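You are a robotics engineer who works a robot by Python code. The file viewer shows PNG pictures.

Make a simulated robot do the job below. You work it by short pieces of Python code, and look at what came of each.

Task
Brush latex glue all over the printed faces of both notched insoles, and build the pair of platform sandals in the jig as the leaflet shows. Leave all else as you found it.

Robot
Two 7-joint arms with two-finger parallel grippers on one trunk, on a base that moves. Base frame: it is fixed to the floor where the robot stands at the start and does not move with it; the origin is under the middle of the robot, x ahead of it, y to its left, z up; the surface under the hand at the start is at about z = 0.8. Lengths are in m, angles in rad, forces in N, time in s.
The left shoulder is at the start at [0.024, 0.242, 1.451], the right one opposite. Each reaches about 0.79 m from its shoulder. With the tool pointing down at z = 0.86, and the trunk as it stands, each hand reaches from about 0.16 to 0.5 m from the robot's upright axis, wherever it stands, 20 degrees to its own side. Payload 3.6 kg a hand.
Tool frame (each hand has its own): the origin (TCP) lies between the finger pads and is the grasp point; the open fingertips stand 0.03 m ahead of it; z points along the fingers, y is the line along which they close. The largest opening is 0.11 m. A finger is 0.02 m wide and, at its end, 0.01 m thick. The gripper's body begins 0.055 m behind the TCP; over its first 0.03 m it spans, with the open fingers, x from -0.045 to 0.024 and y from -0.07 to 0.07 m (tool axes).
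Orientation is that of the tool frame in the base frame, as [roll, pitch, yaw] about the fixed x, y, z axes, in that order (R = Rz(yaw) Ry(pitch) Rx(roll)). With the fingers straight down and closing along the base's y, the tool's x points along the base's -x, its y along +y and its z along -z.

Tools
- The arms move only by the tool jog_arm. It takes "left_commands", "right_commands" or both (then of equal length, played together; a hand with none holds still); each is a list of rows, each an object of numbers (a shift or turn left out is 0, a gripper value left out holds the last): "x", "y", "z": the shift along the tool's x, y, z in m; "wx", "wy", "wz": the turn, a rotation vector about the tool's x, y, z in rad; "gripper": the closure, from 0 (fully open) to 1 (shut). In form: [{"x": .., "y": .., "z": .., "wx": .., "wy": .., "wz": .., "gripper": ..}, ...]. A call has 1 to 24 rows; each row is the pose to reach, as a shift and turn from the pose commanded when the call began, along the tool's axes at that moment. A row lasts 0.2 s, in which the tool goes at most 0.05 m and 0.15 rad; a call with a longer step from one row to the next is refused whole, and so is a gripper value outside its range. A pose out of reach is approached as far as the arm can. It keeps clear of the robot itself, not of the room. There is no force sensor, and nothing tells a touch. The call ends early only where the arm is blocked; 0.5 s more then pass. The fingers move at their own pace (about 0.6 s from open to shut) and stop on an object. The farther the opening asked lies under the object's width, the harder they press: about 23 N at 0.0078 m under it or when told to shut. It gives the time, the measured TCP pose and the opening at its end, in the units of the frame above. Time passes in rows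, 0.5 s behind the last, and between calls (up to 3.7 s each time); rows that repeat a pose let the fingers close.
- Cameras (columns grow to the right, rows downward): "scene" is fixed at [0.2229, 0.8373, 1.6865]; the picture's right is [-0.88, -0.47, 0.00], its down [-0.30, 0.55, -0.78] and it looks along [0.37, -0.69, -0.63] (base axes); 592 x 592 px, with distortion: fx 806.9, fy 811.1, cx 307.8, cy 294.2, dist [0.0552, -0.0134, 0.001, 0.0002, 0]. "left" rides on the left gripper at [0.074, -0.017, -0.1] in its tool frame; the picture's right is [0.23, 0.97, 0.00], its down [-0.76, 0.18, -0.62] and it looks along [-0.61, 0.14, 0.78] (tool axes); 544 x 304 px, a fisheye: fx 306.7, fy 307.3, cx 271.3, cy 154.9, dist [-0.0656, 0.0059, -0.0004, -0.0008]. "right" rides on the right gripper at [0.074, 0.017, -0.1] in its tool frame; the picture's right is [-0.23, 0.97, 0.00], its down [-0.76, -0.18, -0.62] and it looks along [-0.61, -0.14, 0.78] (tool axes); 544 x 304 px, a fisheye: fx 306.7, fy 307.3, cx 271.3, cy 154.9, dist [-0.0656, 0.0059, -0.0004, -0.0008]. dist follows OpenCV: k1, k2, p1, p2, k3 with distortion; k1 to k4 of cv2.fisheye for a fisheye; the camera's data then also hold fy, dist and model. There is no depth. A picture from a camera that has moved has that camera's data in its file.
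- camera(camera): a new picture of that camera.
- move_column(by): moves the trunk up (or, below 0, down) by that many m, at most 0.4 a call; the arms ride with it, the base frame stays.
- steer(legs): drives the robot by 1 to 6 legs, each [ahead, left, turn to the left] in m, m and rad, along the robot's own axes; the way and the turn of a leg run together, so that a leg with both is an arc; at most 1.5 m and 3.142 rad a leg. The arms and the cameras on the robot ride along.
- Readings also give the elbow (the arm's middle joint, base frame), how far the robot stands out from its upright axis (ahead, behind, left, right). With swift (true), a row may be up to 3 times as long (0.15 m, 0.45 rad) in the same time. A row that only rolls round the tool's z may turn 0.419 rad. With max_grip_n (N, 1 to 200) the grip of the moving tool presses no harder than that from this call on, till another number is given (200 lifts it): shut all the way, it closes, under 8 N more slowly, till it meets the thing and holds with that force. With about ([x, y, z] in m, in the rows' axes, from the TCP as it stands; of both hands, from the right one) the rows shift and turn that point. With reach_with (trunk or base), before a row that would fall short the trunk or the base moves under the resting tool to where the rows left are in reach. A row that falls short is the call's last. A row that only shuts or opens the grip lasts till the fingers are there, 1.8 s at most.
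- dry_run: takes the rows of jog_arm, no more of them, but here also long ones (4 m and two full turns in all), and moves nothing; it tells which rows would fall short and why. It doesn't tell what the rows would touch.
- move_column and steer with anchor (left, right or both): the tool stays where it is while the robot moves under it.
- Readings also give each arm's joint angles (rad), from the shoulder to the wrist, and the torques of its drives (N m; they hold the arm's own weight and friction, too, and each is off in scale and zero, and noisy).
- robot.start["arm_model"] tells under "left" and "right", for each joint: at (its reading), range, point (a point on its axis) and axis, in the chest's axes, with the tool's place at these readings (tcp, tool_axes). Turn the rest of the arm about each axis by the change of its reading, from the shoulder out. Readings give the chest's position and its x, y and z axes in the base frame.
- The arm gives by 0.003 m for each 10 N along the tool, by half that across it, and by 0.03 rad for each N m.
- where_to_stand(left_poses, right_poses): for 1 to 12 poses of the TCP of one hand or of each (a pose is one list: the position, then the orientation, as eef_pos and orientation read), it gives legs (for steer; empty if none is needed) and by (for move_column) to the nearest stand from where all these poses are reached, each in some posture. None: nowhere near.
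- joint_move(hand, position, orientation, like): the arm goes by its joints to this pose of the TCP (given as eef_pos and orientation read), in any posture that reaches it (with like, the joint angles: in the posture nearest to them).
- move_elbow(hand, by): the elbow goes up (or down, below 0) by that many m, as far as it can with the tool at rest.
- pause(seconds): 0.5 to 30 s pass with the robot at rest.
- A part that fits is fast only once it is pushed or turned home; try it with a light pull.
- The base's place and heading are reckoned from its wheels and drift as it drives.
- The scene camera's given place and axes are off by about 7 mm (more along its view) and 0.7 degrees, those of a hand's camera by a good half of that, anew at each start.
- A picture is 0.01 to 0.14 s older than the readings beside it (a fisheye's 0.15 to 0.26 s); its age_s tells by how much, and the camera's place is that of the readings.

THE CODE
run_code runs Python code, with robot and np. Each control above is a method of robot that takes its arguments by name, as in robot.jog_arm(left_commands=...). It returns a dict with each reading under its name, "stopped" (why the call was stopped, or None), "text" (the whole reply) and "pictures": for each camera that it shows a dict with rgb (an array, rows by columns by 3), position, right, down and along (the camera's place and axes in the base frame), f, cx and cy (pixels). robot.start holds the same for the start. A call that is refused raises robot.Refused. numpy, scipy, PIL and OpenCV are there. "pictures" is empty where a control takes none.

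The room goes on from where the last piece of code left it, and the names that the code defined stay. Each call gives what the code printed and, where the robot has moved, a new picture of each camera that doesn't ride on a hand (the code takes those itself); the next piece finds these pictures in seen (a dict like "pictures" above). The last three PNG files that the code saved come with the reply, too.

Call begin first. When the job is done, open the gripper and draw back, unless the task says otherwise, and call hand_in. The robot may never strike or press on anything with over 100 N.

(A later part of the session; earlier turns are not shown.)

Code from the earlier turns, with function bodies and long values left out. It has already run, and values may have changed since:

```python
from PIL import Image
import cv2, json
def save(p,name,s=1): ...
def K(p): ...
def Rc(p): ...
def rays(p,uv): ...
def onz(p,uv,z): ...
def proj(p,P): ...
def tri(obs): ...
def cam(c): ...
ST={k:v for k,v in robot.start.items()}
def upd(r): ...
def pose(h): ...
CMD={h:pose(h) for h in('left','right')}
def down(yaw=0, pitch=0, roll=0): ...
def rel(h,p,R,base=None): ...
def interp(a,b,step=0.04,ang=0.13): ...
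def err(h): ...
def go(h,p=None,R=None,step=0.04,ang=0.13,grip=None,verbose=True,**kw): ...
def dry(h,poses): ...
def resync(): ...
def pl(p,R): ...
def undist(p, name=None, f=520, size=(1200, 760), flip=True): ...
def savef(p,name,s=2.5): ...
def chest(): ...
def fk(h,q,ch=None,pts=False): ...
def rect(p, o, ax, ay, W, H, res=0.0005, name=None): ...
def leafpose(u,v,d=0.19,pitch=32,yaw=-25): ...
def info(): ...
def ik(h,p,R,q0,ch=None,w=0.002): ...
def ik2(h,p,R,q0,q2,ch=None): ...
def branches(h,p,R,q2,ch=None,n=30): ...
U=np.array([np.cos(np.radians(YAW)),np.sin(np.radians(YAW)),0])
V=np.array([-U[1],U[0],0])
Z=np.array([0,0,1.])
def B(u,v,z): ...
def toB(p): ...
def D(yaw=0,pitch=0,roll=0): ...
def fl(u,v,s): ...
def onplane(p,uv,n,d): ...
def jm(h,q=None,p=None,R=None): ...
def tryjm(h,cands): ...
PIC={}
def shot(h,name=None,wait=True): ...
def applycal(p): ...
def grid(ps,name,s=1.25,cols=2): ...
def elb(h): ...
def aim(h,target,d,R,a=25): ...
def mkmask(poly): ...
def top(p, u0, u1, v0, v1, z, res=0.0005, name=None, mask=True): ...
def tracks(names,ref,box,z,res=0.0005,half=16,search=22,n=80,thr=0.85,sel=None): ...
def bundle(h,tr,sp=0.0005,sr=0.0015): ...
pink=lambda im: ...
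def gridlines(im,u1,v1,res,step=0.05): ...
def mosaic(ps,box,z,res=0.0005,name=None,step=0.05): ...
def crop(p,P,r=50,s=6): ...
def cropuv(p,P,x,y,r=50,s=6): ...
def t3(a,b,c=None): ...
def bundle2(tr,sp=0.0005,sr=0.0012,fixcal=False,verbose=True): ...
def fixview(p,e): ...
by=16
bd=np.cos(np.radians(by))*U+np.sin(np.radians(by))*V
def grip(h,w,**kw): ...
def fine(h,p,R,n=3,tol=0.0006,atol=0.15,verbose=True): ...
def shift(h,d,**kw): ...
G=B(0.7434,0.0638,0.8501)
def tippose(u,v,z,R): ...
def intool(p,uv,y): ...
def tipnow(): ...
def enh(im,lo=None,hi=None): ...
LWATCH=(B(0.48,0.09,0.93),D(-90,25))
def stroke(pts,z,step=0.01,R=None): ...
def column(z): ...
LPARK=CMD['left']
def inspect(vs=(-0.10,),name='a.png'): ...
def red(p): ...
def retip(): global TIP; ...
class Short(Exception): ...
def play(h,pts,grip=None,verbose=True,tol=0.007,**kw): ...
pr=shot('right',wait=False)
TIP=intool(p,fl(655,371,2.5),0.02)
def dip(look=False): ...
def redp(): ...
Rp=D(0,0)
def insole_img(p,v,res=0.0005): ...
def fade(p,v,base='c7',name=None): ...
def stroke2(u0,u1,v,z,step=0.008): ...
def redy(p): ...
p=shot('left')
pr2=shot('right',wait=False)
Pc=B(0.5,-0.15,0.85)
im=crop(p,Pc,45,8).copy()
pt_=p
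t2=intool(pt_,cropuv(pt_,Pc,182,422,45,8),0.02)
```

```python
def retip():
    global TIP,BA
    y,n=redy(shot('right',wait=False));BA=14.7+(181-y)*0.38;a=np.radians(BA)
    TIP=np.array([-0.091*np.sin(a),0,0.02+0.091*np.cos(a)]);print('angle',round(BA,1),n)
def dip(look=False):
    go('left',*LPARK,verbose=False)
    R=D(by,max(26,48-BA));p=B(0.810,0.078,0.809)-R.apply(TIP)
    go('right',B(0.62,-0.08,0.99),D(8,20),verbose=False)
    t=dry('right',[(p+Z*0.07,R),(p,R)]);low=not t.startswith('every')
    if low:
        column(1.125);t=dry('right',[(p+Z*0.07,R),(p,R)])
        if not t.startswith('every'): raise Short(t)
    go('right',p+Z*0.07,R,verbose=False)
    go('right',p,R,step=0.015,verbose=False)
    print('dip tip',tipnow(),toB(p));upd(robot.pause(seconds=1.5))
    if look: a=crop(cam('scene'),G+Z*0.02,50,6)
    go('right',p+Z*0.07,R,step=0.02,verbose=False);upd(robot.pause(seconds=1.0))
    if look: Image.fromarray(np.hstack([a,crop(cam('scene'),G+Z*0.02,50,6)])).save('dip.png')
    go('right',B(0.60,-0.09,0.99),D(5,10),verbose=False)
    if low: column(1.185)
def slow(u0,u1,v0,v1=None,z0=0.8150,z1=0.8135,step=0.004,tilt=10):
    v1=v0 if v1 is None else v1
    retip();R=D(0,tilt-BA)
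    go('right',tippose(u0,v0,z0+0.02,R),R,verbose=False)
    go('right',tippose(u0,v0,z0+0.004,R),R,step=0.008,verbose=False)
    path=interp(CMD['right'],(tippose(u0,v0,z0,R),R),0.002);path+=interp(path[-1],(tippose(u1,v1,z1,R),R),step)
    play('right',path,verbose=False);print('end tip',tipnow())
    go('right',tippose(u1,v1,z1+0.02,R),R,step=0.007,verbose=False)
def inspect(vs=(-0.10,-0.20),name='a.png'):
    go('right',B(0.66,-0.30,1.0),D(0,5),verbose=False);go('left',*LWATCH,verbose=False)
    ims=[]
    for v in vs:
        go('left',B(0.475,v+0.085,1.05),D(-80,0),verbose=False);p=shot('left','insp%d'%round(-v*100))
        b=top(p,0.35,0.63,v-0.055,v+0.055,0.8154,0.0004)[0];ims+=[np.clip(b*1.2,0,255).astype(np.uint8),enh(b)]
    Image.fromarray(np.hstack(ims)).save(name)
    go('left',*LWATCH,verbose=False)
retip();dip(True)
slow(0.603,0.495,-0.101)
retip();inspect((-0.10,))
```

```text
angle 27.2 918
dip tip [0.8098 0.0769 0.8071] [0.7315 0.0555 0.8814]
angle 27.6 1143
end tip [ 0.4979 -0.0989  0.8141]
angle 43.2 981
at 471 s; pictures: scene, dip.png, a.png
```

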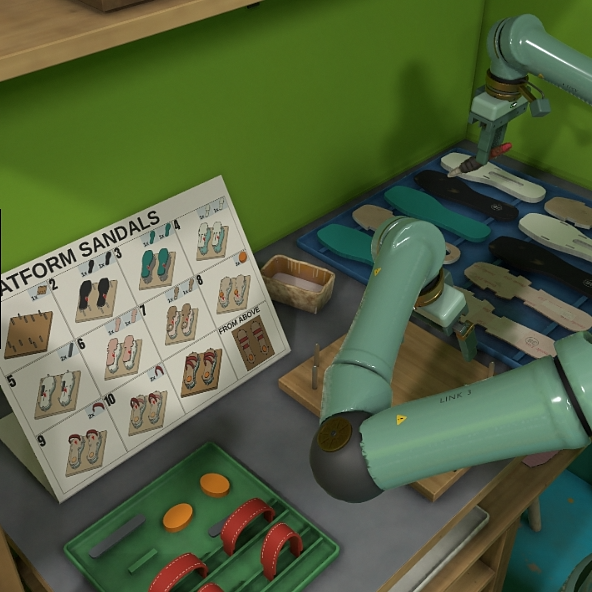

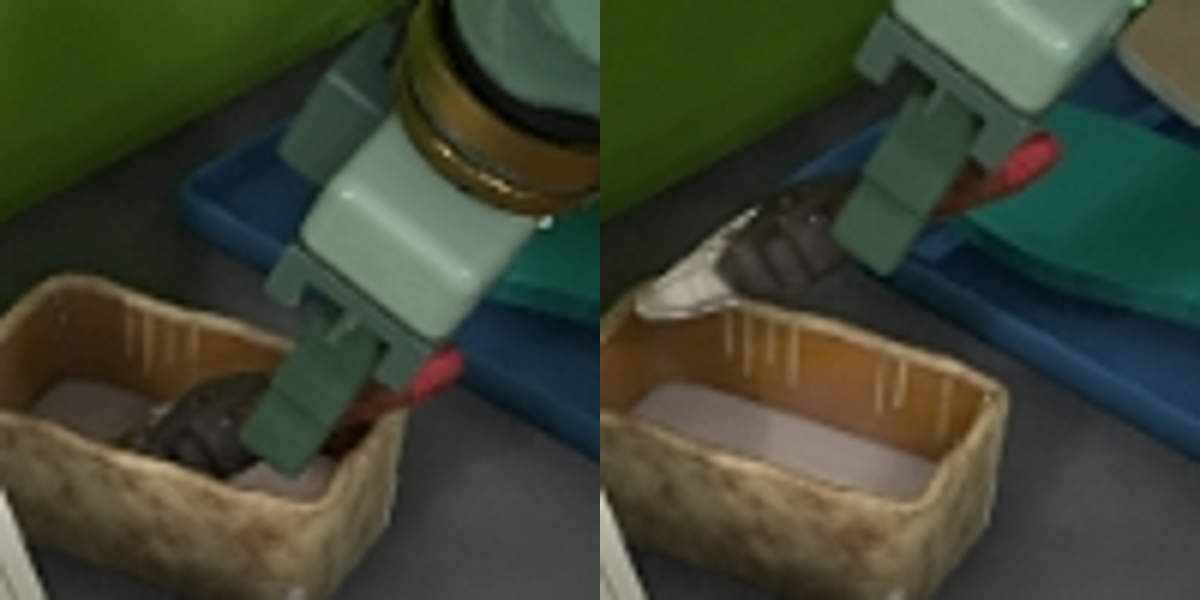

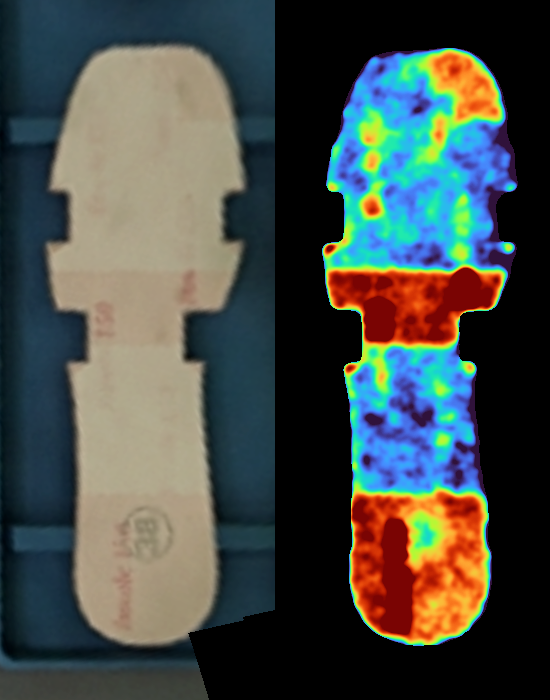

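```python
def push(u0,v,travel=0.05,z0=0.8148,tilt=6,step=0.004):
    retip();R=D(0,tilt-BA);p0=tippose(u0,v,z0,R)
    t=dry('right',[(p0,R),(p0+U*travel,R)])
    if not t.startswith('every'): raise Short(t)
    go('right',p0+Z*0.02,R,verbose=False);go('right',p0+Z*0.004,R,step=0.008,verbose=False)
    path=interp(CMD['right'],(p0,R),0.002);path+=interp(path[-1],(p0+U*travel,R),step)
    play('right',path,verbose=False);print('end tip',tipnow())
    shift('right',Z*0.02,step=0.007,verbose=False);retip()
dip_done=False
push(0.500,-0.104,0.05)
inspect((-0.10,))
```

```text
angle 41.3 1348
end tip [ 0.5507 -0.1035  0.8152]
angle 21.5 1632
at 483 s; pictures: scene, a.png
```

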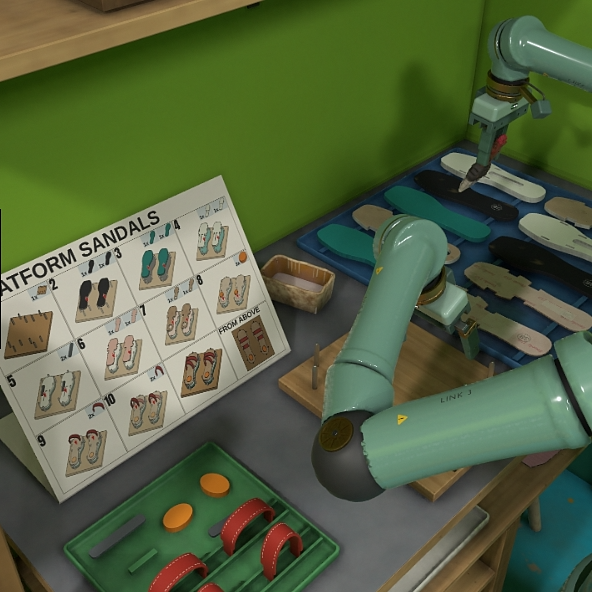

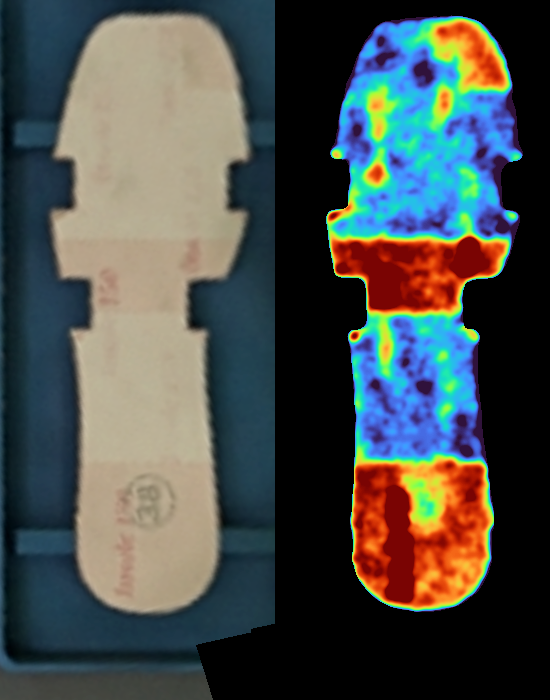

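```python
slow(0.55,0.465,-0.103,z0=0.8165,z1=0.8135,tilt=20)
slow(0.445,0.375,-0.104,z0=0.8165,z1=0.8140,tilt=20)
retip();inspect((-0.10,))
```

```text
angle 21.2 1661
end tip [ 0.4674 -0.1029  0.8127]
angle 29.1 1071
end tip [ 0.376  -0.1039  0.8121]
angle 37.5 1131
at 504 s; pictures: scene, a.png
```

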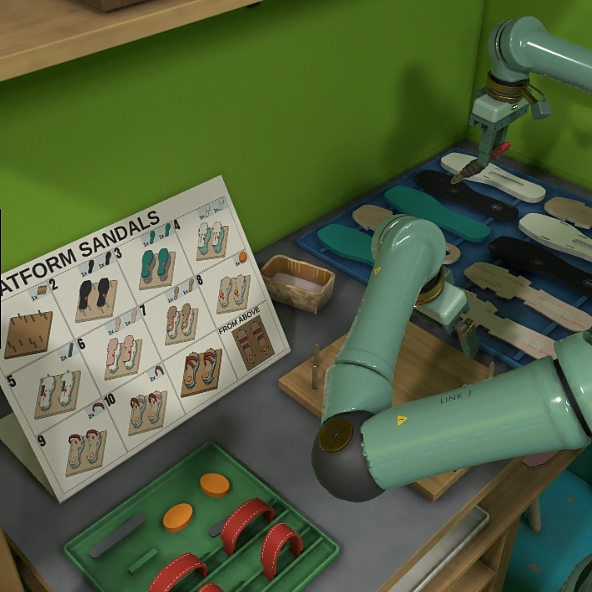

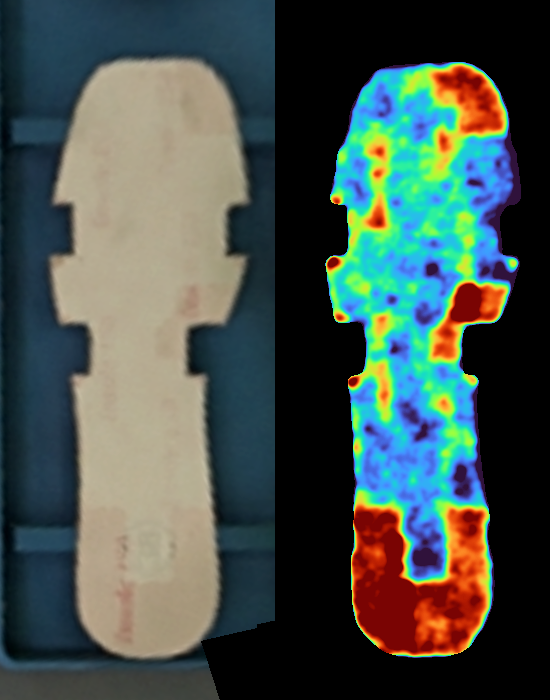

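```python
push(0.47,-0.202,0.05)
dip()
slow(0.44,0.368,-0.106,z0=0.8165,z1=0.8150,tilt=20)
slow(0.602,0.575,-0.114,z0=0.8160,z1=0.8155,tilt=20)
slow(0.525,0.478,-0.116,z0=0.8160,z1=0.8150,tilt=20)
retip();inspect((-0.10,))
```

```text
angle 35.6 1276
end tip [ 0.5188 -0.2008  0.8155]
angle 16.2 1706
dip tip [0.8112 0.0781 0.8086] [0.7349 0.0565 0.8869]
angle 16.2 917
Traceback (most recent call last):
  File "code70", line 4, in <module>
    slow(0.44,0.368,-0.106,z0=0.8165,z1=0.8150,tilt=20)
    ~~~~^^^^^^^^^^^^^^^^^^^^^^^^^^^^^^^^^^^^^^^^^^^^^^^
  File "code67", line 28, in slow
    play('right',path,verbose=False);print('end tip',tipnow())
    ~~~~^^^^^^^^^^^^^^^^^^^^^^^^^^^^
  File "code55", line 14, in play
    raise Short('%s stopped=%s err=%s %s %s'%(h,r['stopped'],e,a,msg))
Short: right stopped=None err=[ 0.0122 -0.0034 -0.0007] [-0.1518 -0.1961  0.1597] ["right hand out of reach, approached as far as the arm can: row 19 (row 19: the arm would meet the robot's body; short by 0.004 m and 0.0 rad)"]
at 529 s; pictures: scene
```

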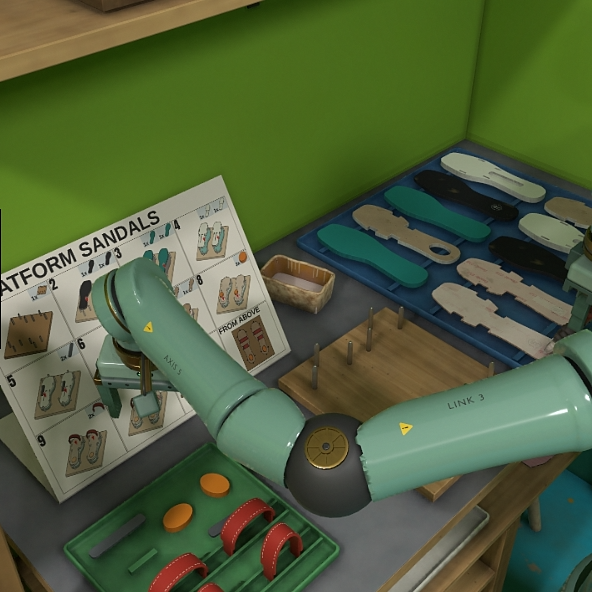

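```python
print(tipnow())
shift('right',Z*0.02+U*0.002,step=0.005)
slow(0.602,0.575,-0.114,z0=0.8160,z1=0.8155,tilt=20)
slow(0.525,0.478,-0.116,z0=0.8160,z1=0.8150,tilt=20)
retip();inspect((-0.10,-0.20))
```

```text
[ 0.3811 -0.1059  0.8145]
Traceback (most recent call last):
  File "code71", line 3, in <module>
    shift('right',Z*0.02+U*0.002,step=0.005)
    ~~~~~^^^^^^^^^^^^^^^^^^^^^^^^^^^^^^^^^^^
  File "code38", line 16, in shift
    def shift(h,d,**kw): return go(h,CMD[h][0]+np.array(d),**kw)
                                ~~^^^^^^^^^^^^^^^^^^^^^^^^^^^^^^
  File "code3", line 40, in go
    return play(h,interp(CMD[h],(p,R),step,ang),grip,verbose,**kw)
  File "code55", line 14, in play
    raise Short('%s stopped=%s err=%s %s %s'%(h,r['stopped'],e,a,msg))
Short: right stopped=None err=[-0.0018  0.0006 -0.02  ] [ 0.0319  0.1101 -0.0573] ["right hand out of reach, approached as far as the arm can: row 1 (row 1: the arm would meet the robot's body; short by 0.004 m and 0.0 rad)"]
at 530 s; pictures: scene
```

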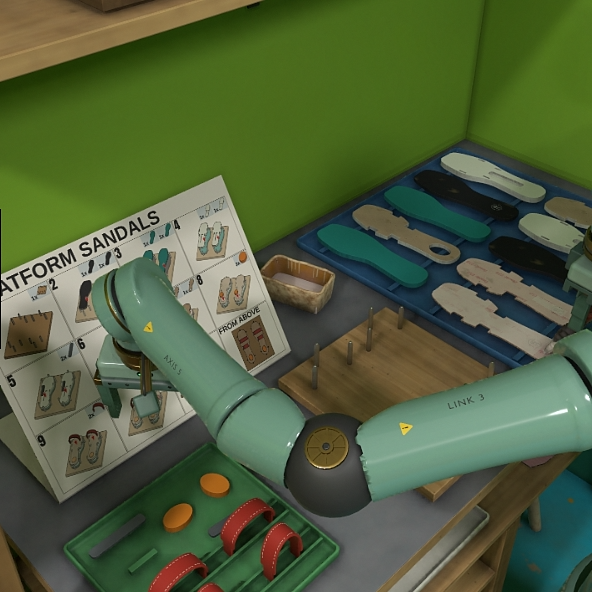

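```python
t=tipnow();R=D(0,-6)
go('right',tippose(t[0]+0.003,t[1],0.825,R),R,step=0.01,ang=0.05)
go('right',tippose(0.42,t[1],0.85,R),R)
slow(0.602,0.575,-0.114,z0=0.8160,z1=0.8155,tilt=20)
slow(0.525,0.478,-0.116,z0=0.8160,z1=0.8150,tilt=20)
retip();inspect((-0.10,-0.20))
```

```text
right at [ 0.3691 -0.1048  0.9347] err [-0.8  1.1  0.3] [ 0.08 -0.25  0.09] w 0.022 t 530.8
right at [ 0.4066 -0.1059  0.959 ] err [ 0.6 -0.  -0.4] [ 0.14 -0.26  0.09] w 0.022 t 531.7
angle 21.5 1077
end tip [ 0.575  -0.1144  0.8158]
angle 24.2 1422
end tip [ 0.479  -0.1171  0.8153]
angle 28.4 999
at 553 s; pictures: scene, a.png
```

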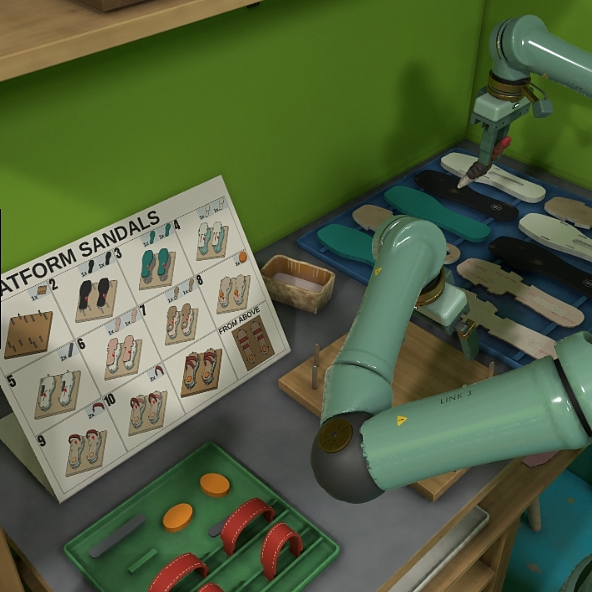

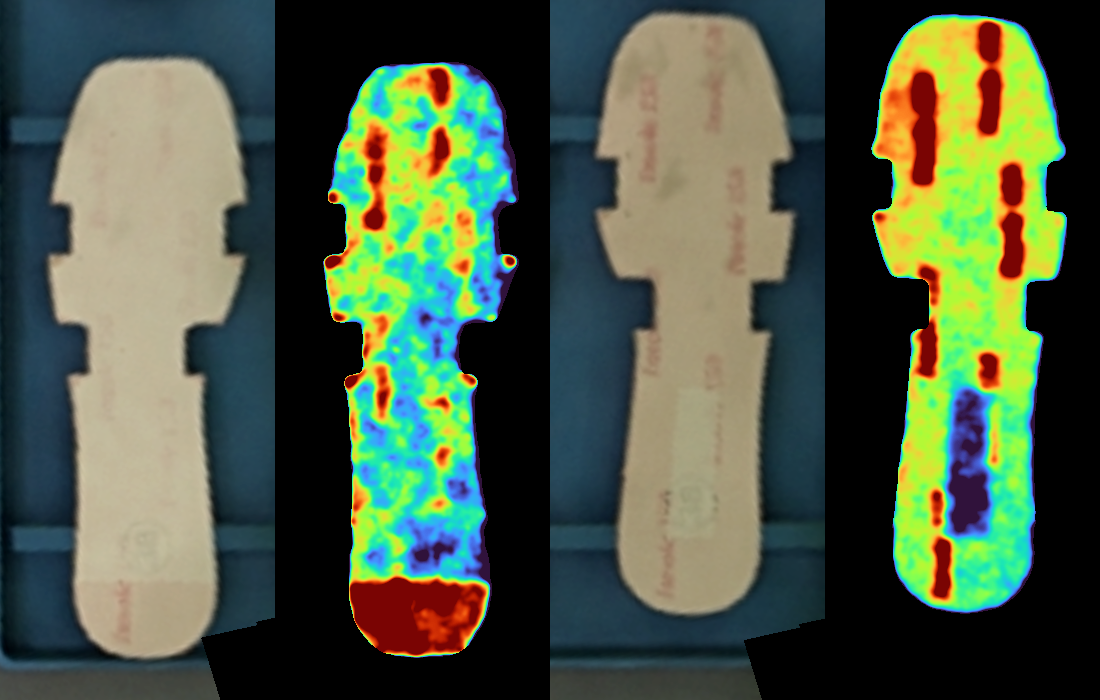

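```python
slow(0.396,0.370,-0.103,z0=0.8150,z1=0.8125,tilt=15,step=0.003)
slow(0.396,0.370,-0.103,z0=0.8150,z1=0.8125,tilt=15,step=0.003)
dip()
slow(0.618,0.50,-0.200,z0=0.8160,z1=0.8150,tilt=20)
retip();inspect((-0.10,-0.20))
```

```text
angle 28.4 1597
end tip [ 0.3712 -0.1022  0.8122]
angle 31.8 1189
end tip [ 0.371  -0.1037  0.8127]
dip tip [0.8089 0.0777 0.8081] [0.7276 0.0544 0.8755]
angle 36.0 1194
end tip [ 0.5017 -0.2005  0.8148]
angle 43.2 1053
at 596 s; pictures: scene, a.png
```

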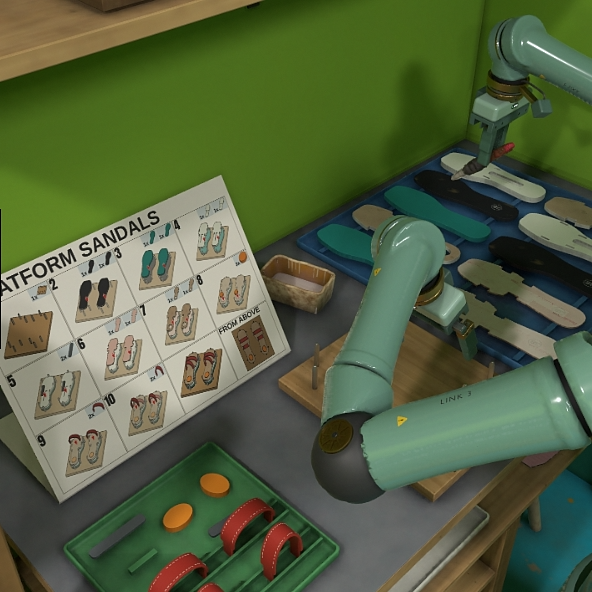

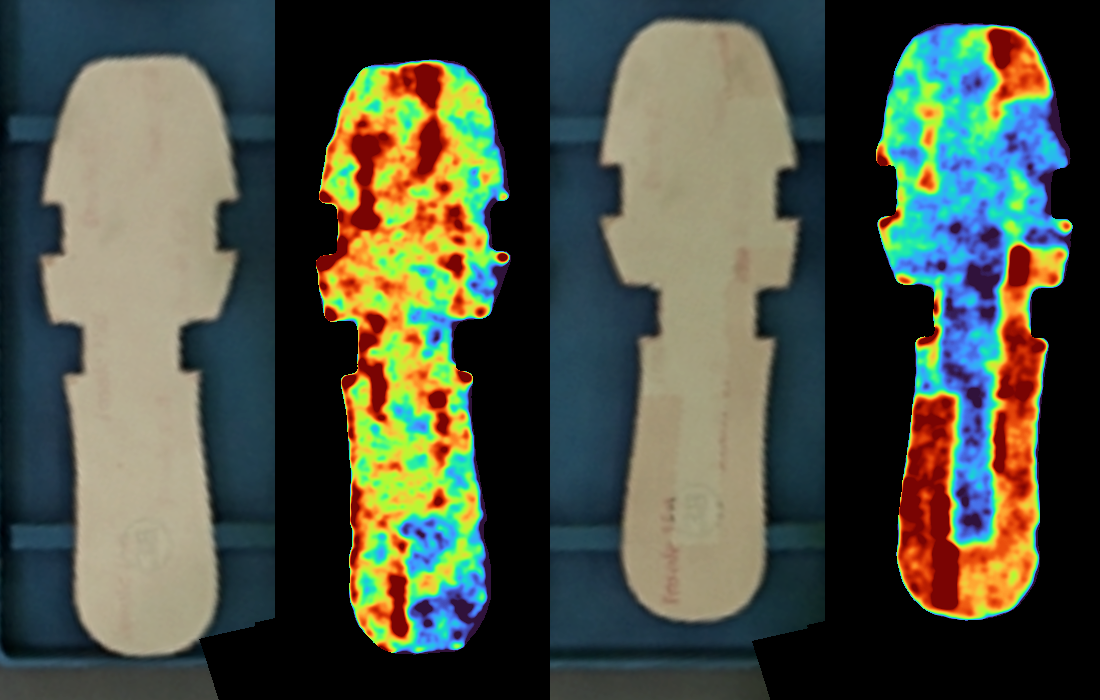

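```python
push(0.47,-0.100,0.048)
dip()
slow(0.617,0.592,-0.214,z0=0.8158,z1=0.8150,tilt=18,step=0.003)
slow(0.535,0.40,-0.213,z0=0.8162,z1=0.8150,tilt=18)
retip();inspect((-0.10,-0.20))
```

```text
angle 41.7 1473
end tip [ 0.5163 -0.0998  0.8154]
angle 28.8 1539
dip tip [0.8102 0.0768 0.8094] [0.7301 0.0551 0.8795]
angle 28.0 1176
end tip [ 0.5933 -0.2151  0.8159]
angle 29.9 1410
end tip [ 0.4    -0.2149  0.814 ]
angle 37.5 991
at 643 s; pictures: scene, a.png
```

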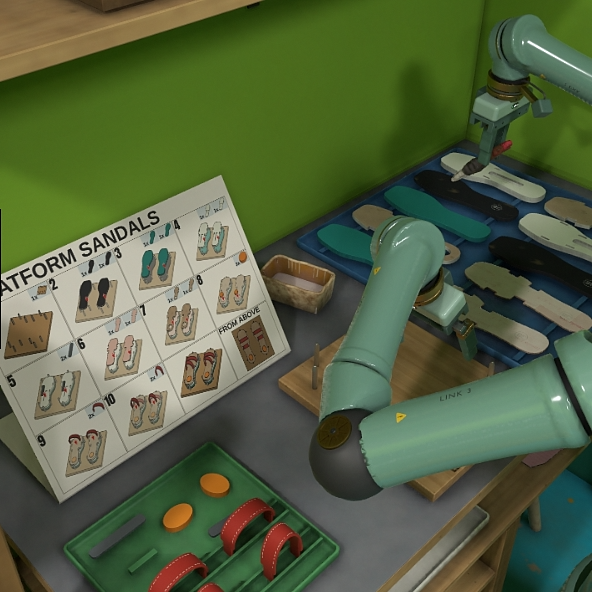

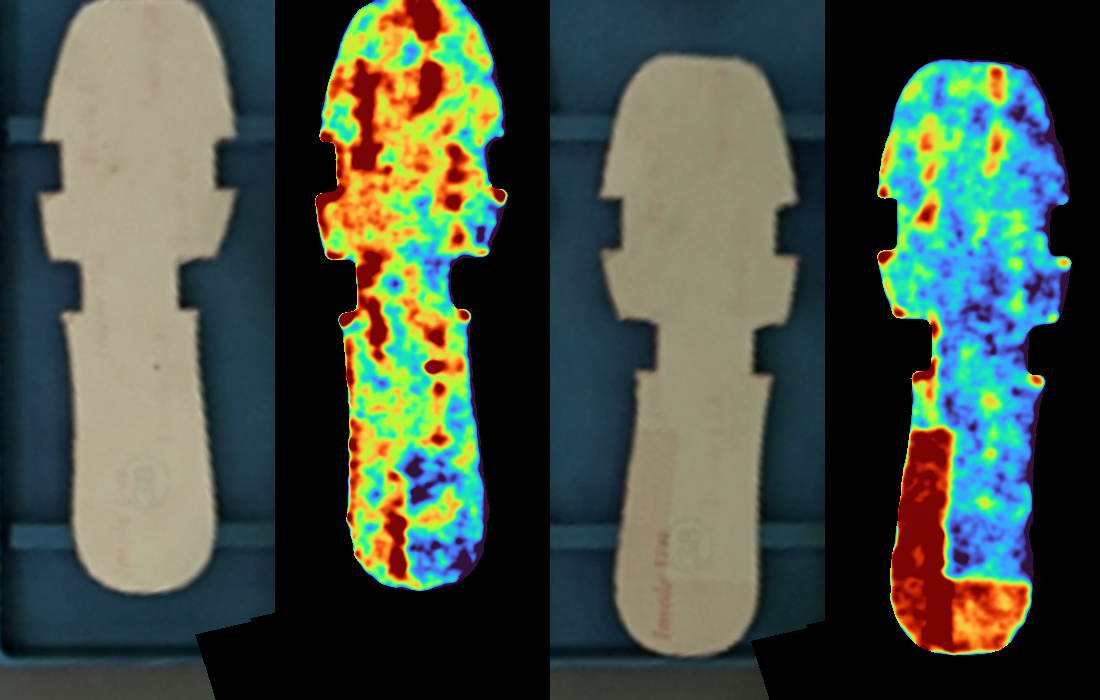

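```python
def dip(look=False):
    go('left',*LPARK,verbose=False)
    ut=0.810 if BA<31 else 0.819
    R=D(by,max(23,48-BA));p=B(ut,0.078+(ut-0.81)*0.287,0.809)-R.apply(TIP)
    go('right',B(0.62,-0.08,0.99),D(8,20),verbose=False)
    t=dry('right',[(p+Z*0.07,R),(p,R)]);low=not t.startswith('every')
    if low:
        column(1.125);t=dry('right',[(p+Z*0.07,R),(p,R)])
        if not t.startswith('every'): raise Short(t)
    go('right',p+Z*0.07,R,verbose=False)
    go('right',p,R,step=0.015,verbose=False)
    print('dip tip',tipnow(),toB(p),low);upd(robot.pause(seconds=1.5))
    go('right',p+Z*0.07,R,step=0.02,verbose=False);upd(robot.pause(seconds=1.0))
    go('right',B(0.60,-0.09,0.99),D(5,10),verbose=False)
    if low: column(1.185)
retip();dip()
slow(0.462,0.385,-0.191,z0=0.8162,z1=0.8148,tilt=18)
slow(0.396,0.370,-0.200,z0=0.8150,z1=0.8130,tilt=15,step=0.003)
slow(0.396,0.370,-0.200,z0=0.8150,z1=0.8130,tilt=15,step=0.003)
retip();inspect((-0.20,))
```

```text
angle 36.7 1345
dip tip [0.8177 0.0805 0.8071] [0.7359 0.0568 0.8733] True
angle 36.7 1236
end tip [ 0.384  -0.1916  0.814 ]
angle 44.3 1071
end tip [ 0.3721 -0.2008  0.812 ]
angle 47.7 1038
end tip [ 0.3697 -0.2018  0.8118]
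angle 50.0 1061
at 686 s; pictures: scene, a.png
```

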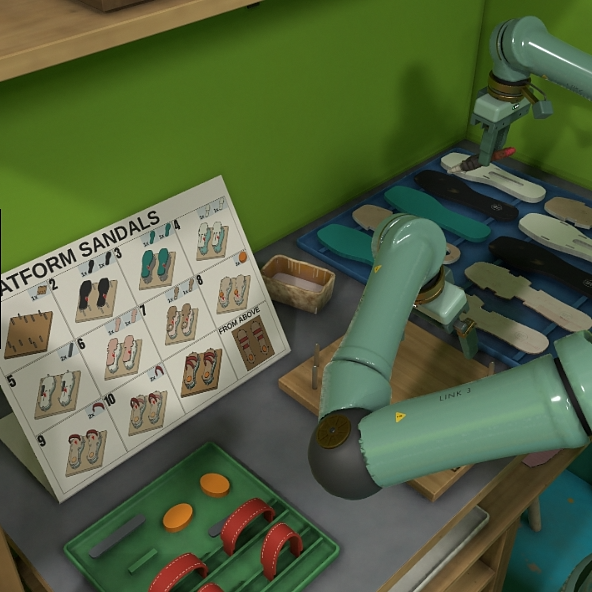

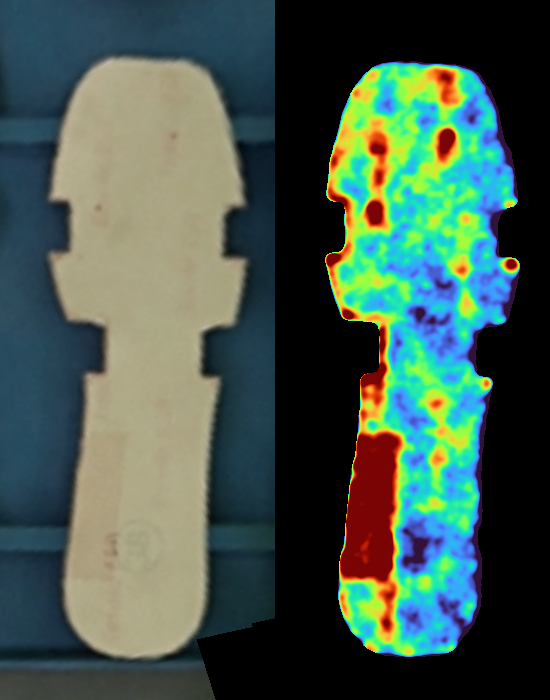

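```python
def slow(u0,u1,v0,v1=None,z0=0.8150,z1=0.8135,step=0.004,tilt=10,roll=0):
    v1=v0 if v1 is None else v1
    retip();R=D(0,tilt-BA,roll)
    t=dry('right',[(tippose(u0,v0,z0,R),R),(tippose(u1,v1,z1,R),R)])
    if not t.startswith('every'): raise Short(t)
    go('right',tippose(u0,v0,z0+0.02,R),R,verbose=False)
    go('right',tippose(u0,v0,z0+0.004,R),R,step=0.008,verbose=False)
    path=interp(CMD['right'],(tippose(u0,v0,z0,R),R),0.002);path+=interp(path[-1],(tippose(u1,v1,z1,R),R),step)
    play('right',path,verbose=False);print('end tip',tipnow())
    go('right',tippose(u1,v1,z1+0.02,R),R,step=0.007,verbose=False)
slow(0.460,0.395,-0.181,-0.177,z0=0.8150,z1=0.8140,tilt=18,roll=-2,step=0.003)
retip();inspect((-0.20,))
```

```text
angle 46.6 1523
end tip [ 0.3941 -0.178   0.8129]
angle 55.0 1066
at 701 s; pictures: scene, a.png
```

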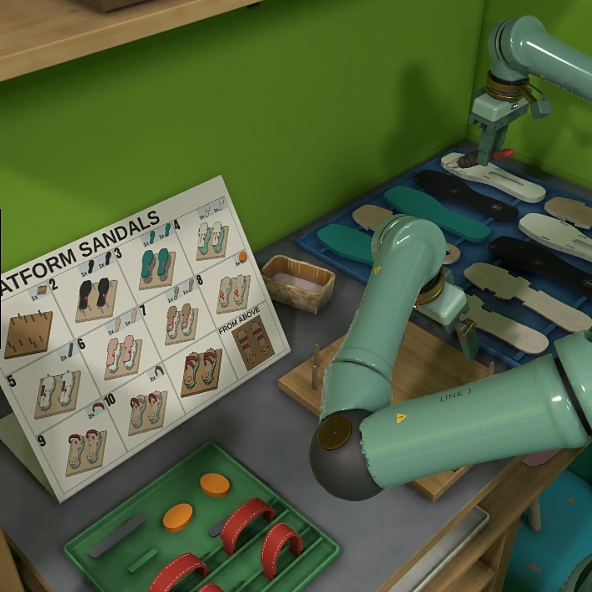

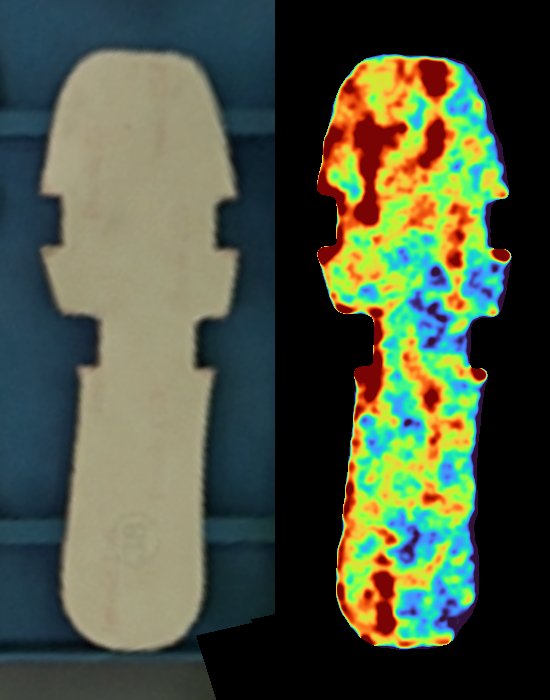

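```python
push(0.47,-0.200,0.04,z0=0.8150,tilt=9)
Rq=D(0,0)
go('right',tippose(0.50,-0.15,0.85,Rq),Rq,verbose=False)
go('left',B(0.48,0.05,0.925),D(-90,30),verbose=False)
pt_=shot('left');pt_['rt']=pose('right');retip()
Pc=B(0.48,-0.15,0.87);Image.fromarray(np.clip(crop(pt_,Pc,55,7)*1.5,0,255).astype(np.uint8)).save('a.png')
```

```text
angle 49.3 1551
end tip [ 0.5081 -0.1983  0.8158]
Traceback (most recent call last):
  File "code68", line 9, in push
    shift('right',Z*0.02,step=0.007,verbose=False);retip()
    ~~~~~^^^^^^^^^^^^^^^^^^^^^^^^^^^^^^^^^^^^^^^^^
  File "code38", line 16, in shift
    def shift(h,d,**kw): return go(h,CMD[h][0]+np.array(d),**kw)
                                ~~^^^^^^^^^^^^^^^^^^^^^^^^^^^^^^
  File "code3", line 40, in go
    return play(h,interp(CMD[h],(p,R),step,ang),grip,verbose,**kw)
  File "code55", line 14, in play
    raise Short('%s stopped=%s err=%s %s %s'%(h,r['stopped'],e,a,msg))
Short: right stopped=None err=[-0.0009  0.0011 -0.0182] [-0.2997 -0.1523  0.2007] ['right hand out of reach, approached as far as the arm can: row 1 (row 1: joint 5 at its end (1 is at the shoulder); short by 0.004 m and 0.0 rad)']
at 708 s; pictures: scene
```

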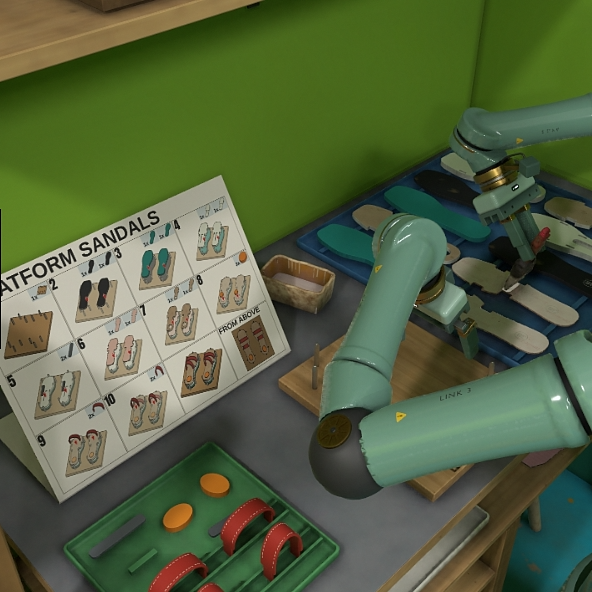

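```python
retip();print(ST['right_joint angles'],tipnow())
t=tipnow();R=D(0,-30)
go('right',tippose(t[0],t[1],0.835,R),R,step=0.01,ang=0.05)
Rq=D(0,0)
go('right',tippose(0.50,-0.15,0.85,Rq),Rq,verbose=False)
go('left',B(0.48,0.05,0.925),D(-90,30),verbose=False)
pt_=shot('left');pt_['rt']=pose('right');retip()
Pc=B(0.48,-0.15,0.87);Image.fromarray(np.clip(crop(pt_,Pc,55,7)*1.5,0,255).astype(np.uint8)).save('a.png')
```

```text
angle 53.5 952
[1.548, 0.511, -1.655, 1.286, 2.861, -2.389, 1.702] [ 0.5157 -0.1996  0.8181]
right at [ 0.4894 -0.2008  0.9373] err [-0.1 -1.2  1.5] [ 0.26  0.25 -0.28] w 0.0219 t 708.8
angle 52.7 1300
at 712 s; pictures: scene, a.png
```

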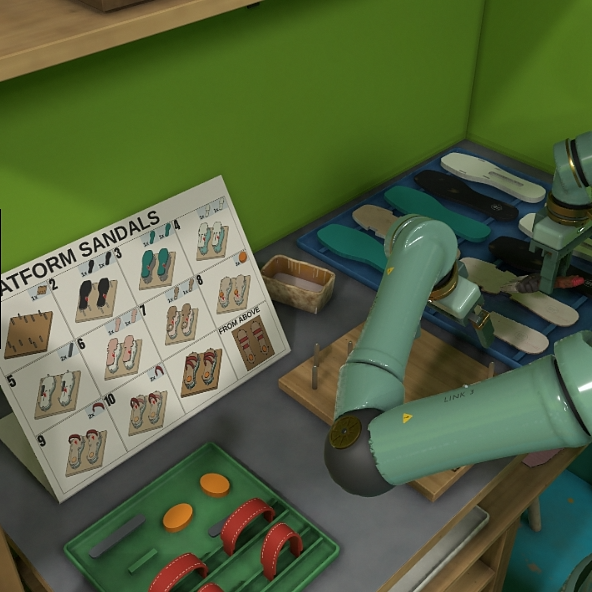

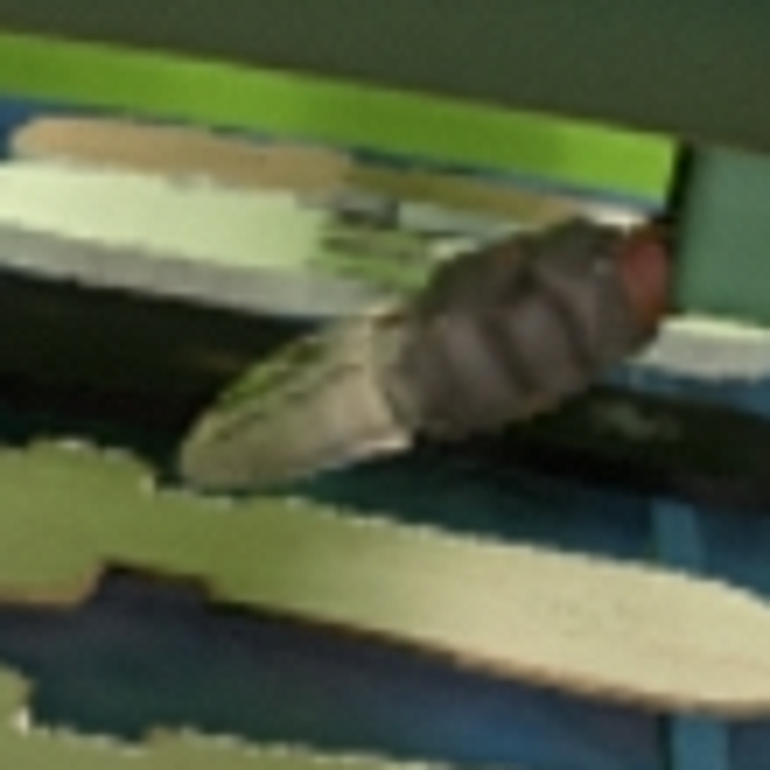

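```python
TIP=intool(pt_,cropuv(pt_,Pc,182,478,55,7),0.02);TIP[1]=0
fe=intool(pt_,cropuv(pt_,Pc,640,285,55,7),0.012);print(TIP,fe,np.degrees(np.arctan2(fe[0]-TIP[0],TIP[2]-fe[2])))
go('right',B(0.62,-0.10,0.97),D(8,15),verbose=False)
go('left',*LPARK,verbose=False)
column(1.07);info()
BAx=np.degrees(np.arctan2(fe[0]-TIP[0],TIP[2]-fe[2]))
for pt in(8,12,16):
    R=D(by,pt);ax=(TIP-np.r_[fe[0],0,fe[2]]);ax=R.apply(ax/np.linalg.norm(ax))
    # tip 0.108 ahead of the near rim; the axis 0.863 high at the rim
    zt=0.863+ax[2]/np.hypot(*ax[:2])*0.105
    p=B(0.826,0.0826,zt)-R.apply(TIP);print(pt,zt,toB(p),dry('right',[(p+Z*0.07,R),(p,R)])[:200])
```

```text
[-0.0777  0.      0.069 ] [-0.0133  0.012   0.0286] 57.90644933387133
{'left_joint angles': [1.499, 1.152, -0.831, 1.405, 2.306, -2.299, 0.173], 'left_elbow': [0.4588, 0.4003, 1.0396], 'right_joint angles': [1.834, 0.464, -1.283, 1.733, 2.117, -2.149, 1.817], 'right_elbow': [0.3415, -0.4766, 1.0733], 'trunk travel left (down, up)': [-0.184, 0.579], 'robot x, y, heading': [0.0592, -0.0174, -0.302], 'stands out': [0.613, 0.327, 0.586, 0.424], 'chest position': [0.1495, -0.0459, 1.072], 'chest axes': [[0.9197, -0.2863, -0.2688], [0.2972, 0.9548, -0.0001], [0.2567, -0.0798, 0.9632]]}
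8 0.8160454134495149 [0.7428 0.0587 0.8736] right hand would fall short: row 1, 2 (row 1: the arm is stretched; short by 0.021 m and 0.017 rad; the last pose is in reach with the trunk moved by -0.05 m; with reach_with the robot looks for a pla
12 0.8245888577582374 [0.7391 0.0577 0.876 ] right hand would fall short: row 1 (row 1: joint 2 at its end (1 is at the shoulder); short by 0.005 m and 0.0 rad; the last pose is in reach with the trunk moved by -0.05 m; with reach_with the robot
16 0.8327061105315597 [0.7359 0.0568 0.8776] every row is in reach
at 719 s; pictures: scene
```

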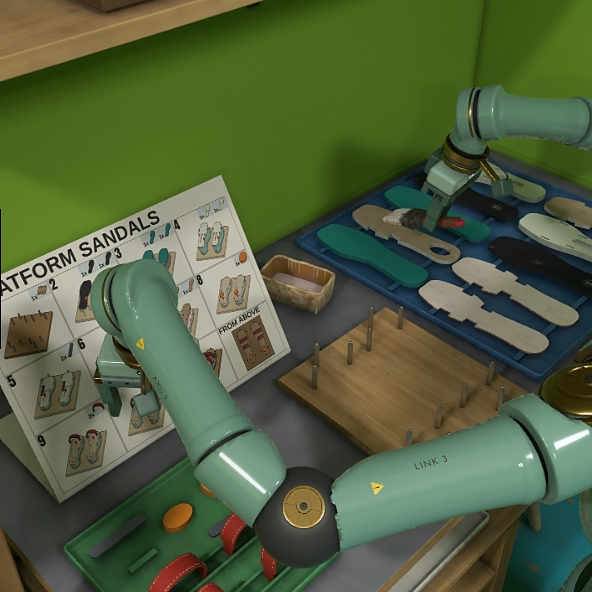

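```python
column(1.04)
R=D(by,10);p=B(0.822,0.0815,0.822)-R.apply(TIP)
t=dry('right',[(p+Z*0.06,R),(p,R)]);print(toB(p),t)
if t.startswith('every'):
    go('right',p+Z*0.06,R);go('right',p+Z*0.008,R,step=0.012);print(tipnow(),ST['right_joint angles'],elb('right'))
    pp=shot('right');savef(pp,'a.png',1.6);Image.fromarray(crop(cam('scene'),G+Z*0.01,55,6)).save('b.png')
```

```text
[0.7369 0.0571 0.8765] every row is in reach
right at [0.7406 0.0543 0.9382] err [ 3.8 -2.8  1.7] [ 0.31 -0.2  -0.25] w 0.0218 t 722.3
right at [0.7394 0.0535 0.8849] err [ 2.5 -3.6  0.4] [ 0.37 -0.14 -0.18] w 0.0218 t 724.5
[0.8246 0.078  0.8306] [1.873, -0.311, -1.206, 0.468, 1.77, -1.895, 1.061] [ 0.4771 -0.1277  1.0382]
at 725 s; pictures: scene, a.png, b.png
```

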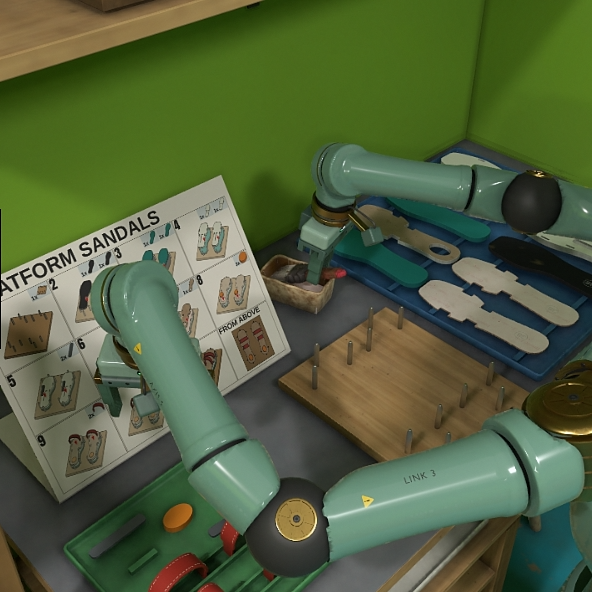

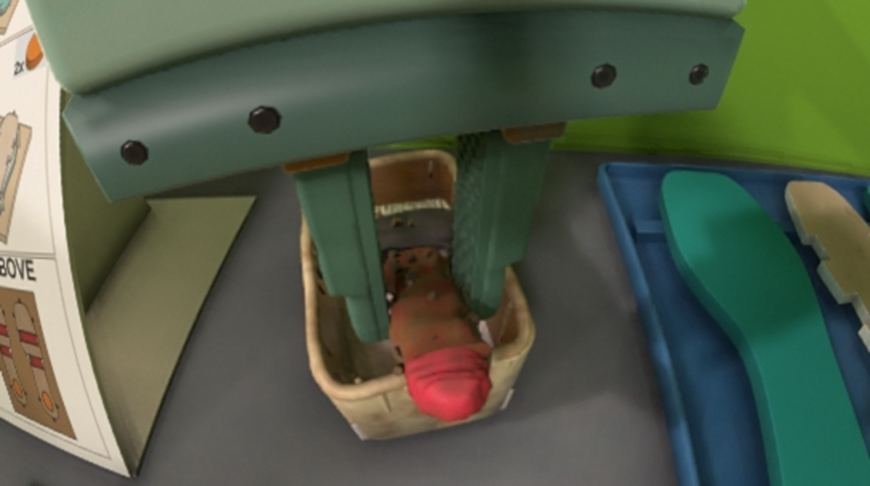

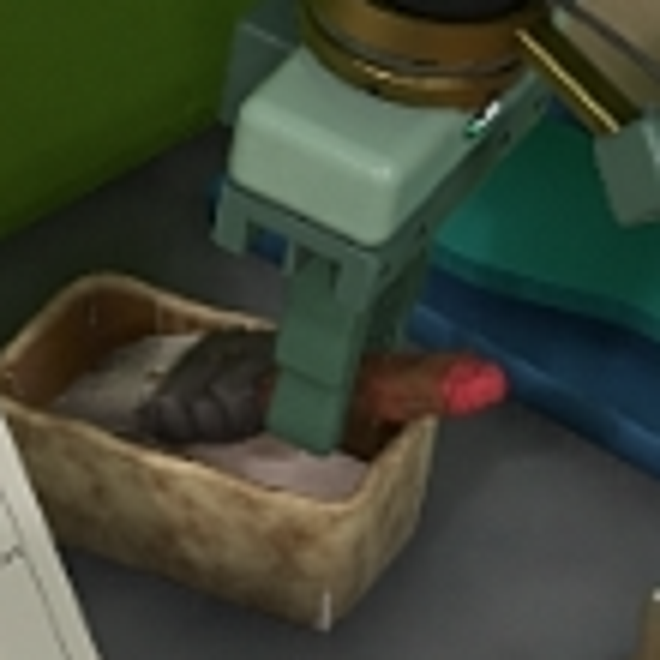

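```python
shift('right',-Z*0.007+V*0.003,step=0.004)
grip('right',0.032)
upd(robot.pause(seconds=0.6))
shift('right',Z*0.06-bd*0.005,step=0.012)
go('right',B(0.64,0.0,0.97),D(10,10));grip('right',0.11)
pp=shot('right');savef(pp,'a.png',2)
Image.fromarray(crop(cam('scene'),G+Z*0.01,55,6)).save('b.png')
```

```text
right at [0.741  0.0567 0.8787] err [ 4.1 -3.3  1.2] [ 0.37 -0.14 -0.18] w 0.0218 t 725.7
right width 0.0319 None
right at [0.7364 0.0544 0.9384] err [ 4.4 -4.3  0.9] [ 0.37 -0.14 -0.18] w 0.0319 t 728.6
right at [ 0.6426 -0.0056  0.9692] err [ 2.6 -5.6 -0.8] [ 0.23 -0.28 -0.28] w 0.0319 t 729.7
right width 0.1099 None
at 731 s; pictures: scene, a.png, b.png
```

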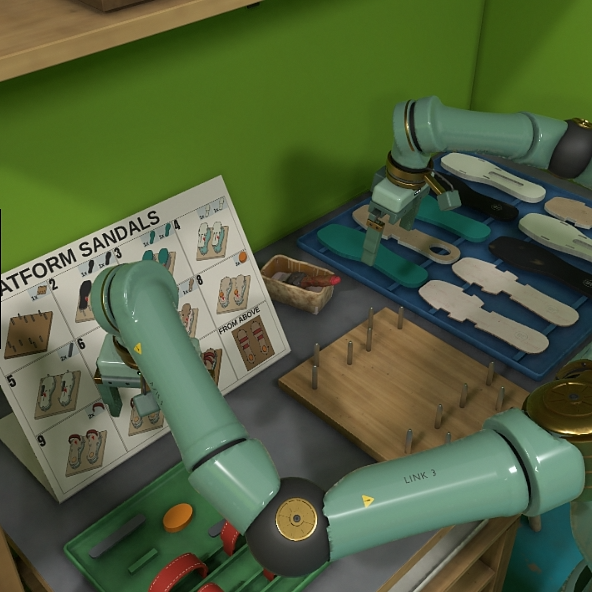

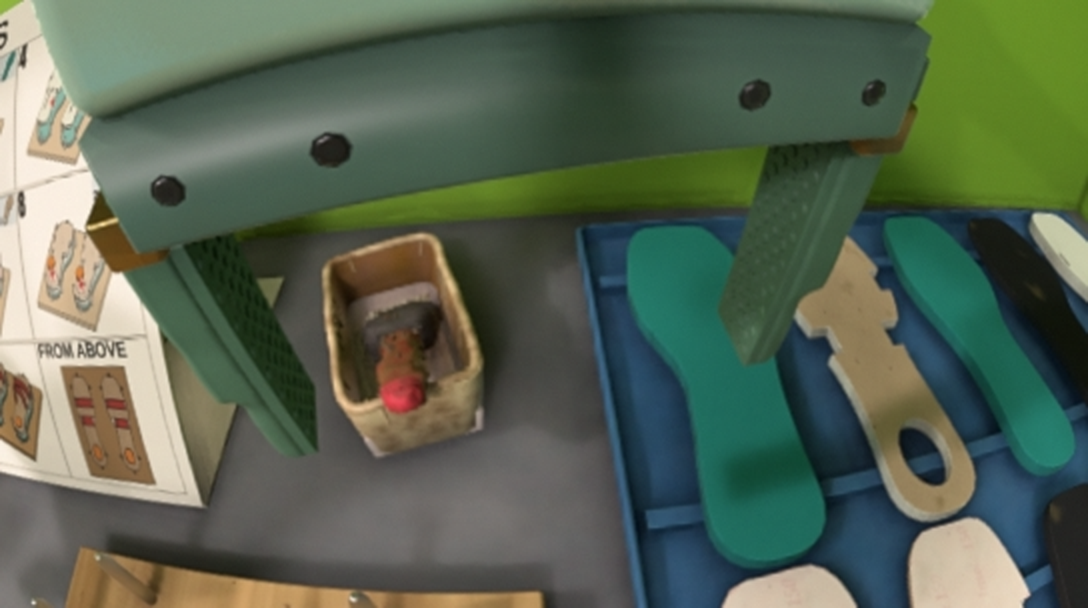

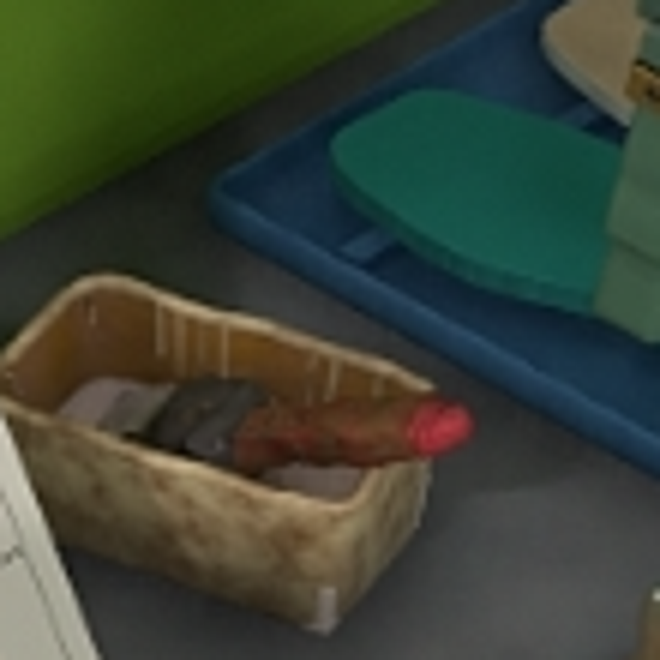

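```python
def column(z):
    d=z-ST['chest position'][2]
    if abs(d)<0.008: return
    r=upd(robot.move_column(by=float(d),anchor='both'))
    if r['stopped'] or 'out of reach' in r['text']: print('column:',r['stopped'],[l for l in r['text'].split('\n') if 'reach' in l])
    resync()
resync();go('right',B(0.56,-0.08,0.97),D(0,0));column(1.17)
views=[('i1',B(0.50,-0.13,1.0),D(0,-15)),('k1',B(0.54,0.12,0.945),D(0,-5)),('k2',B(0.58,0.02,0.94),D(75,0)),('k3',B(0.42,0.0,0.94),D(80,0)),('k4',B(0.40,0.12,0.945),D(0,-12)),('k5',B(0.46,0.12,1.03),D(0,-10))]
for n,p,R in views:
    t=dry('right',[(p,R)])
    if not t.startswith('every'): print(n,t);continue
    go('right',p,R,verbose=False);shot('right',n)
savef(PIC['i1'],'a.png',2.5)
grid([PIC[n] for n,_,_ in views[1:] if n in PIC],'b.png',1.3)
```

```text
right at [ 0.5632 -0.0778  0.9713] err [3.2 2.2 1.3] [-0.02 -0.59  0.22] w 0.1099 t 732.5
at 749 s; pictures: scene, a.png, b.png
```

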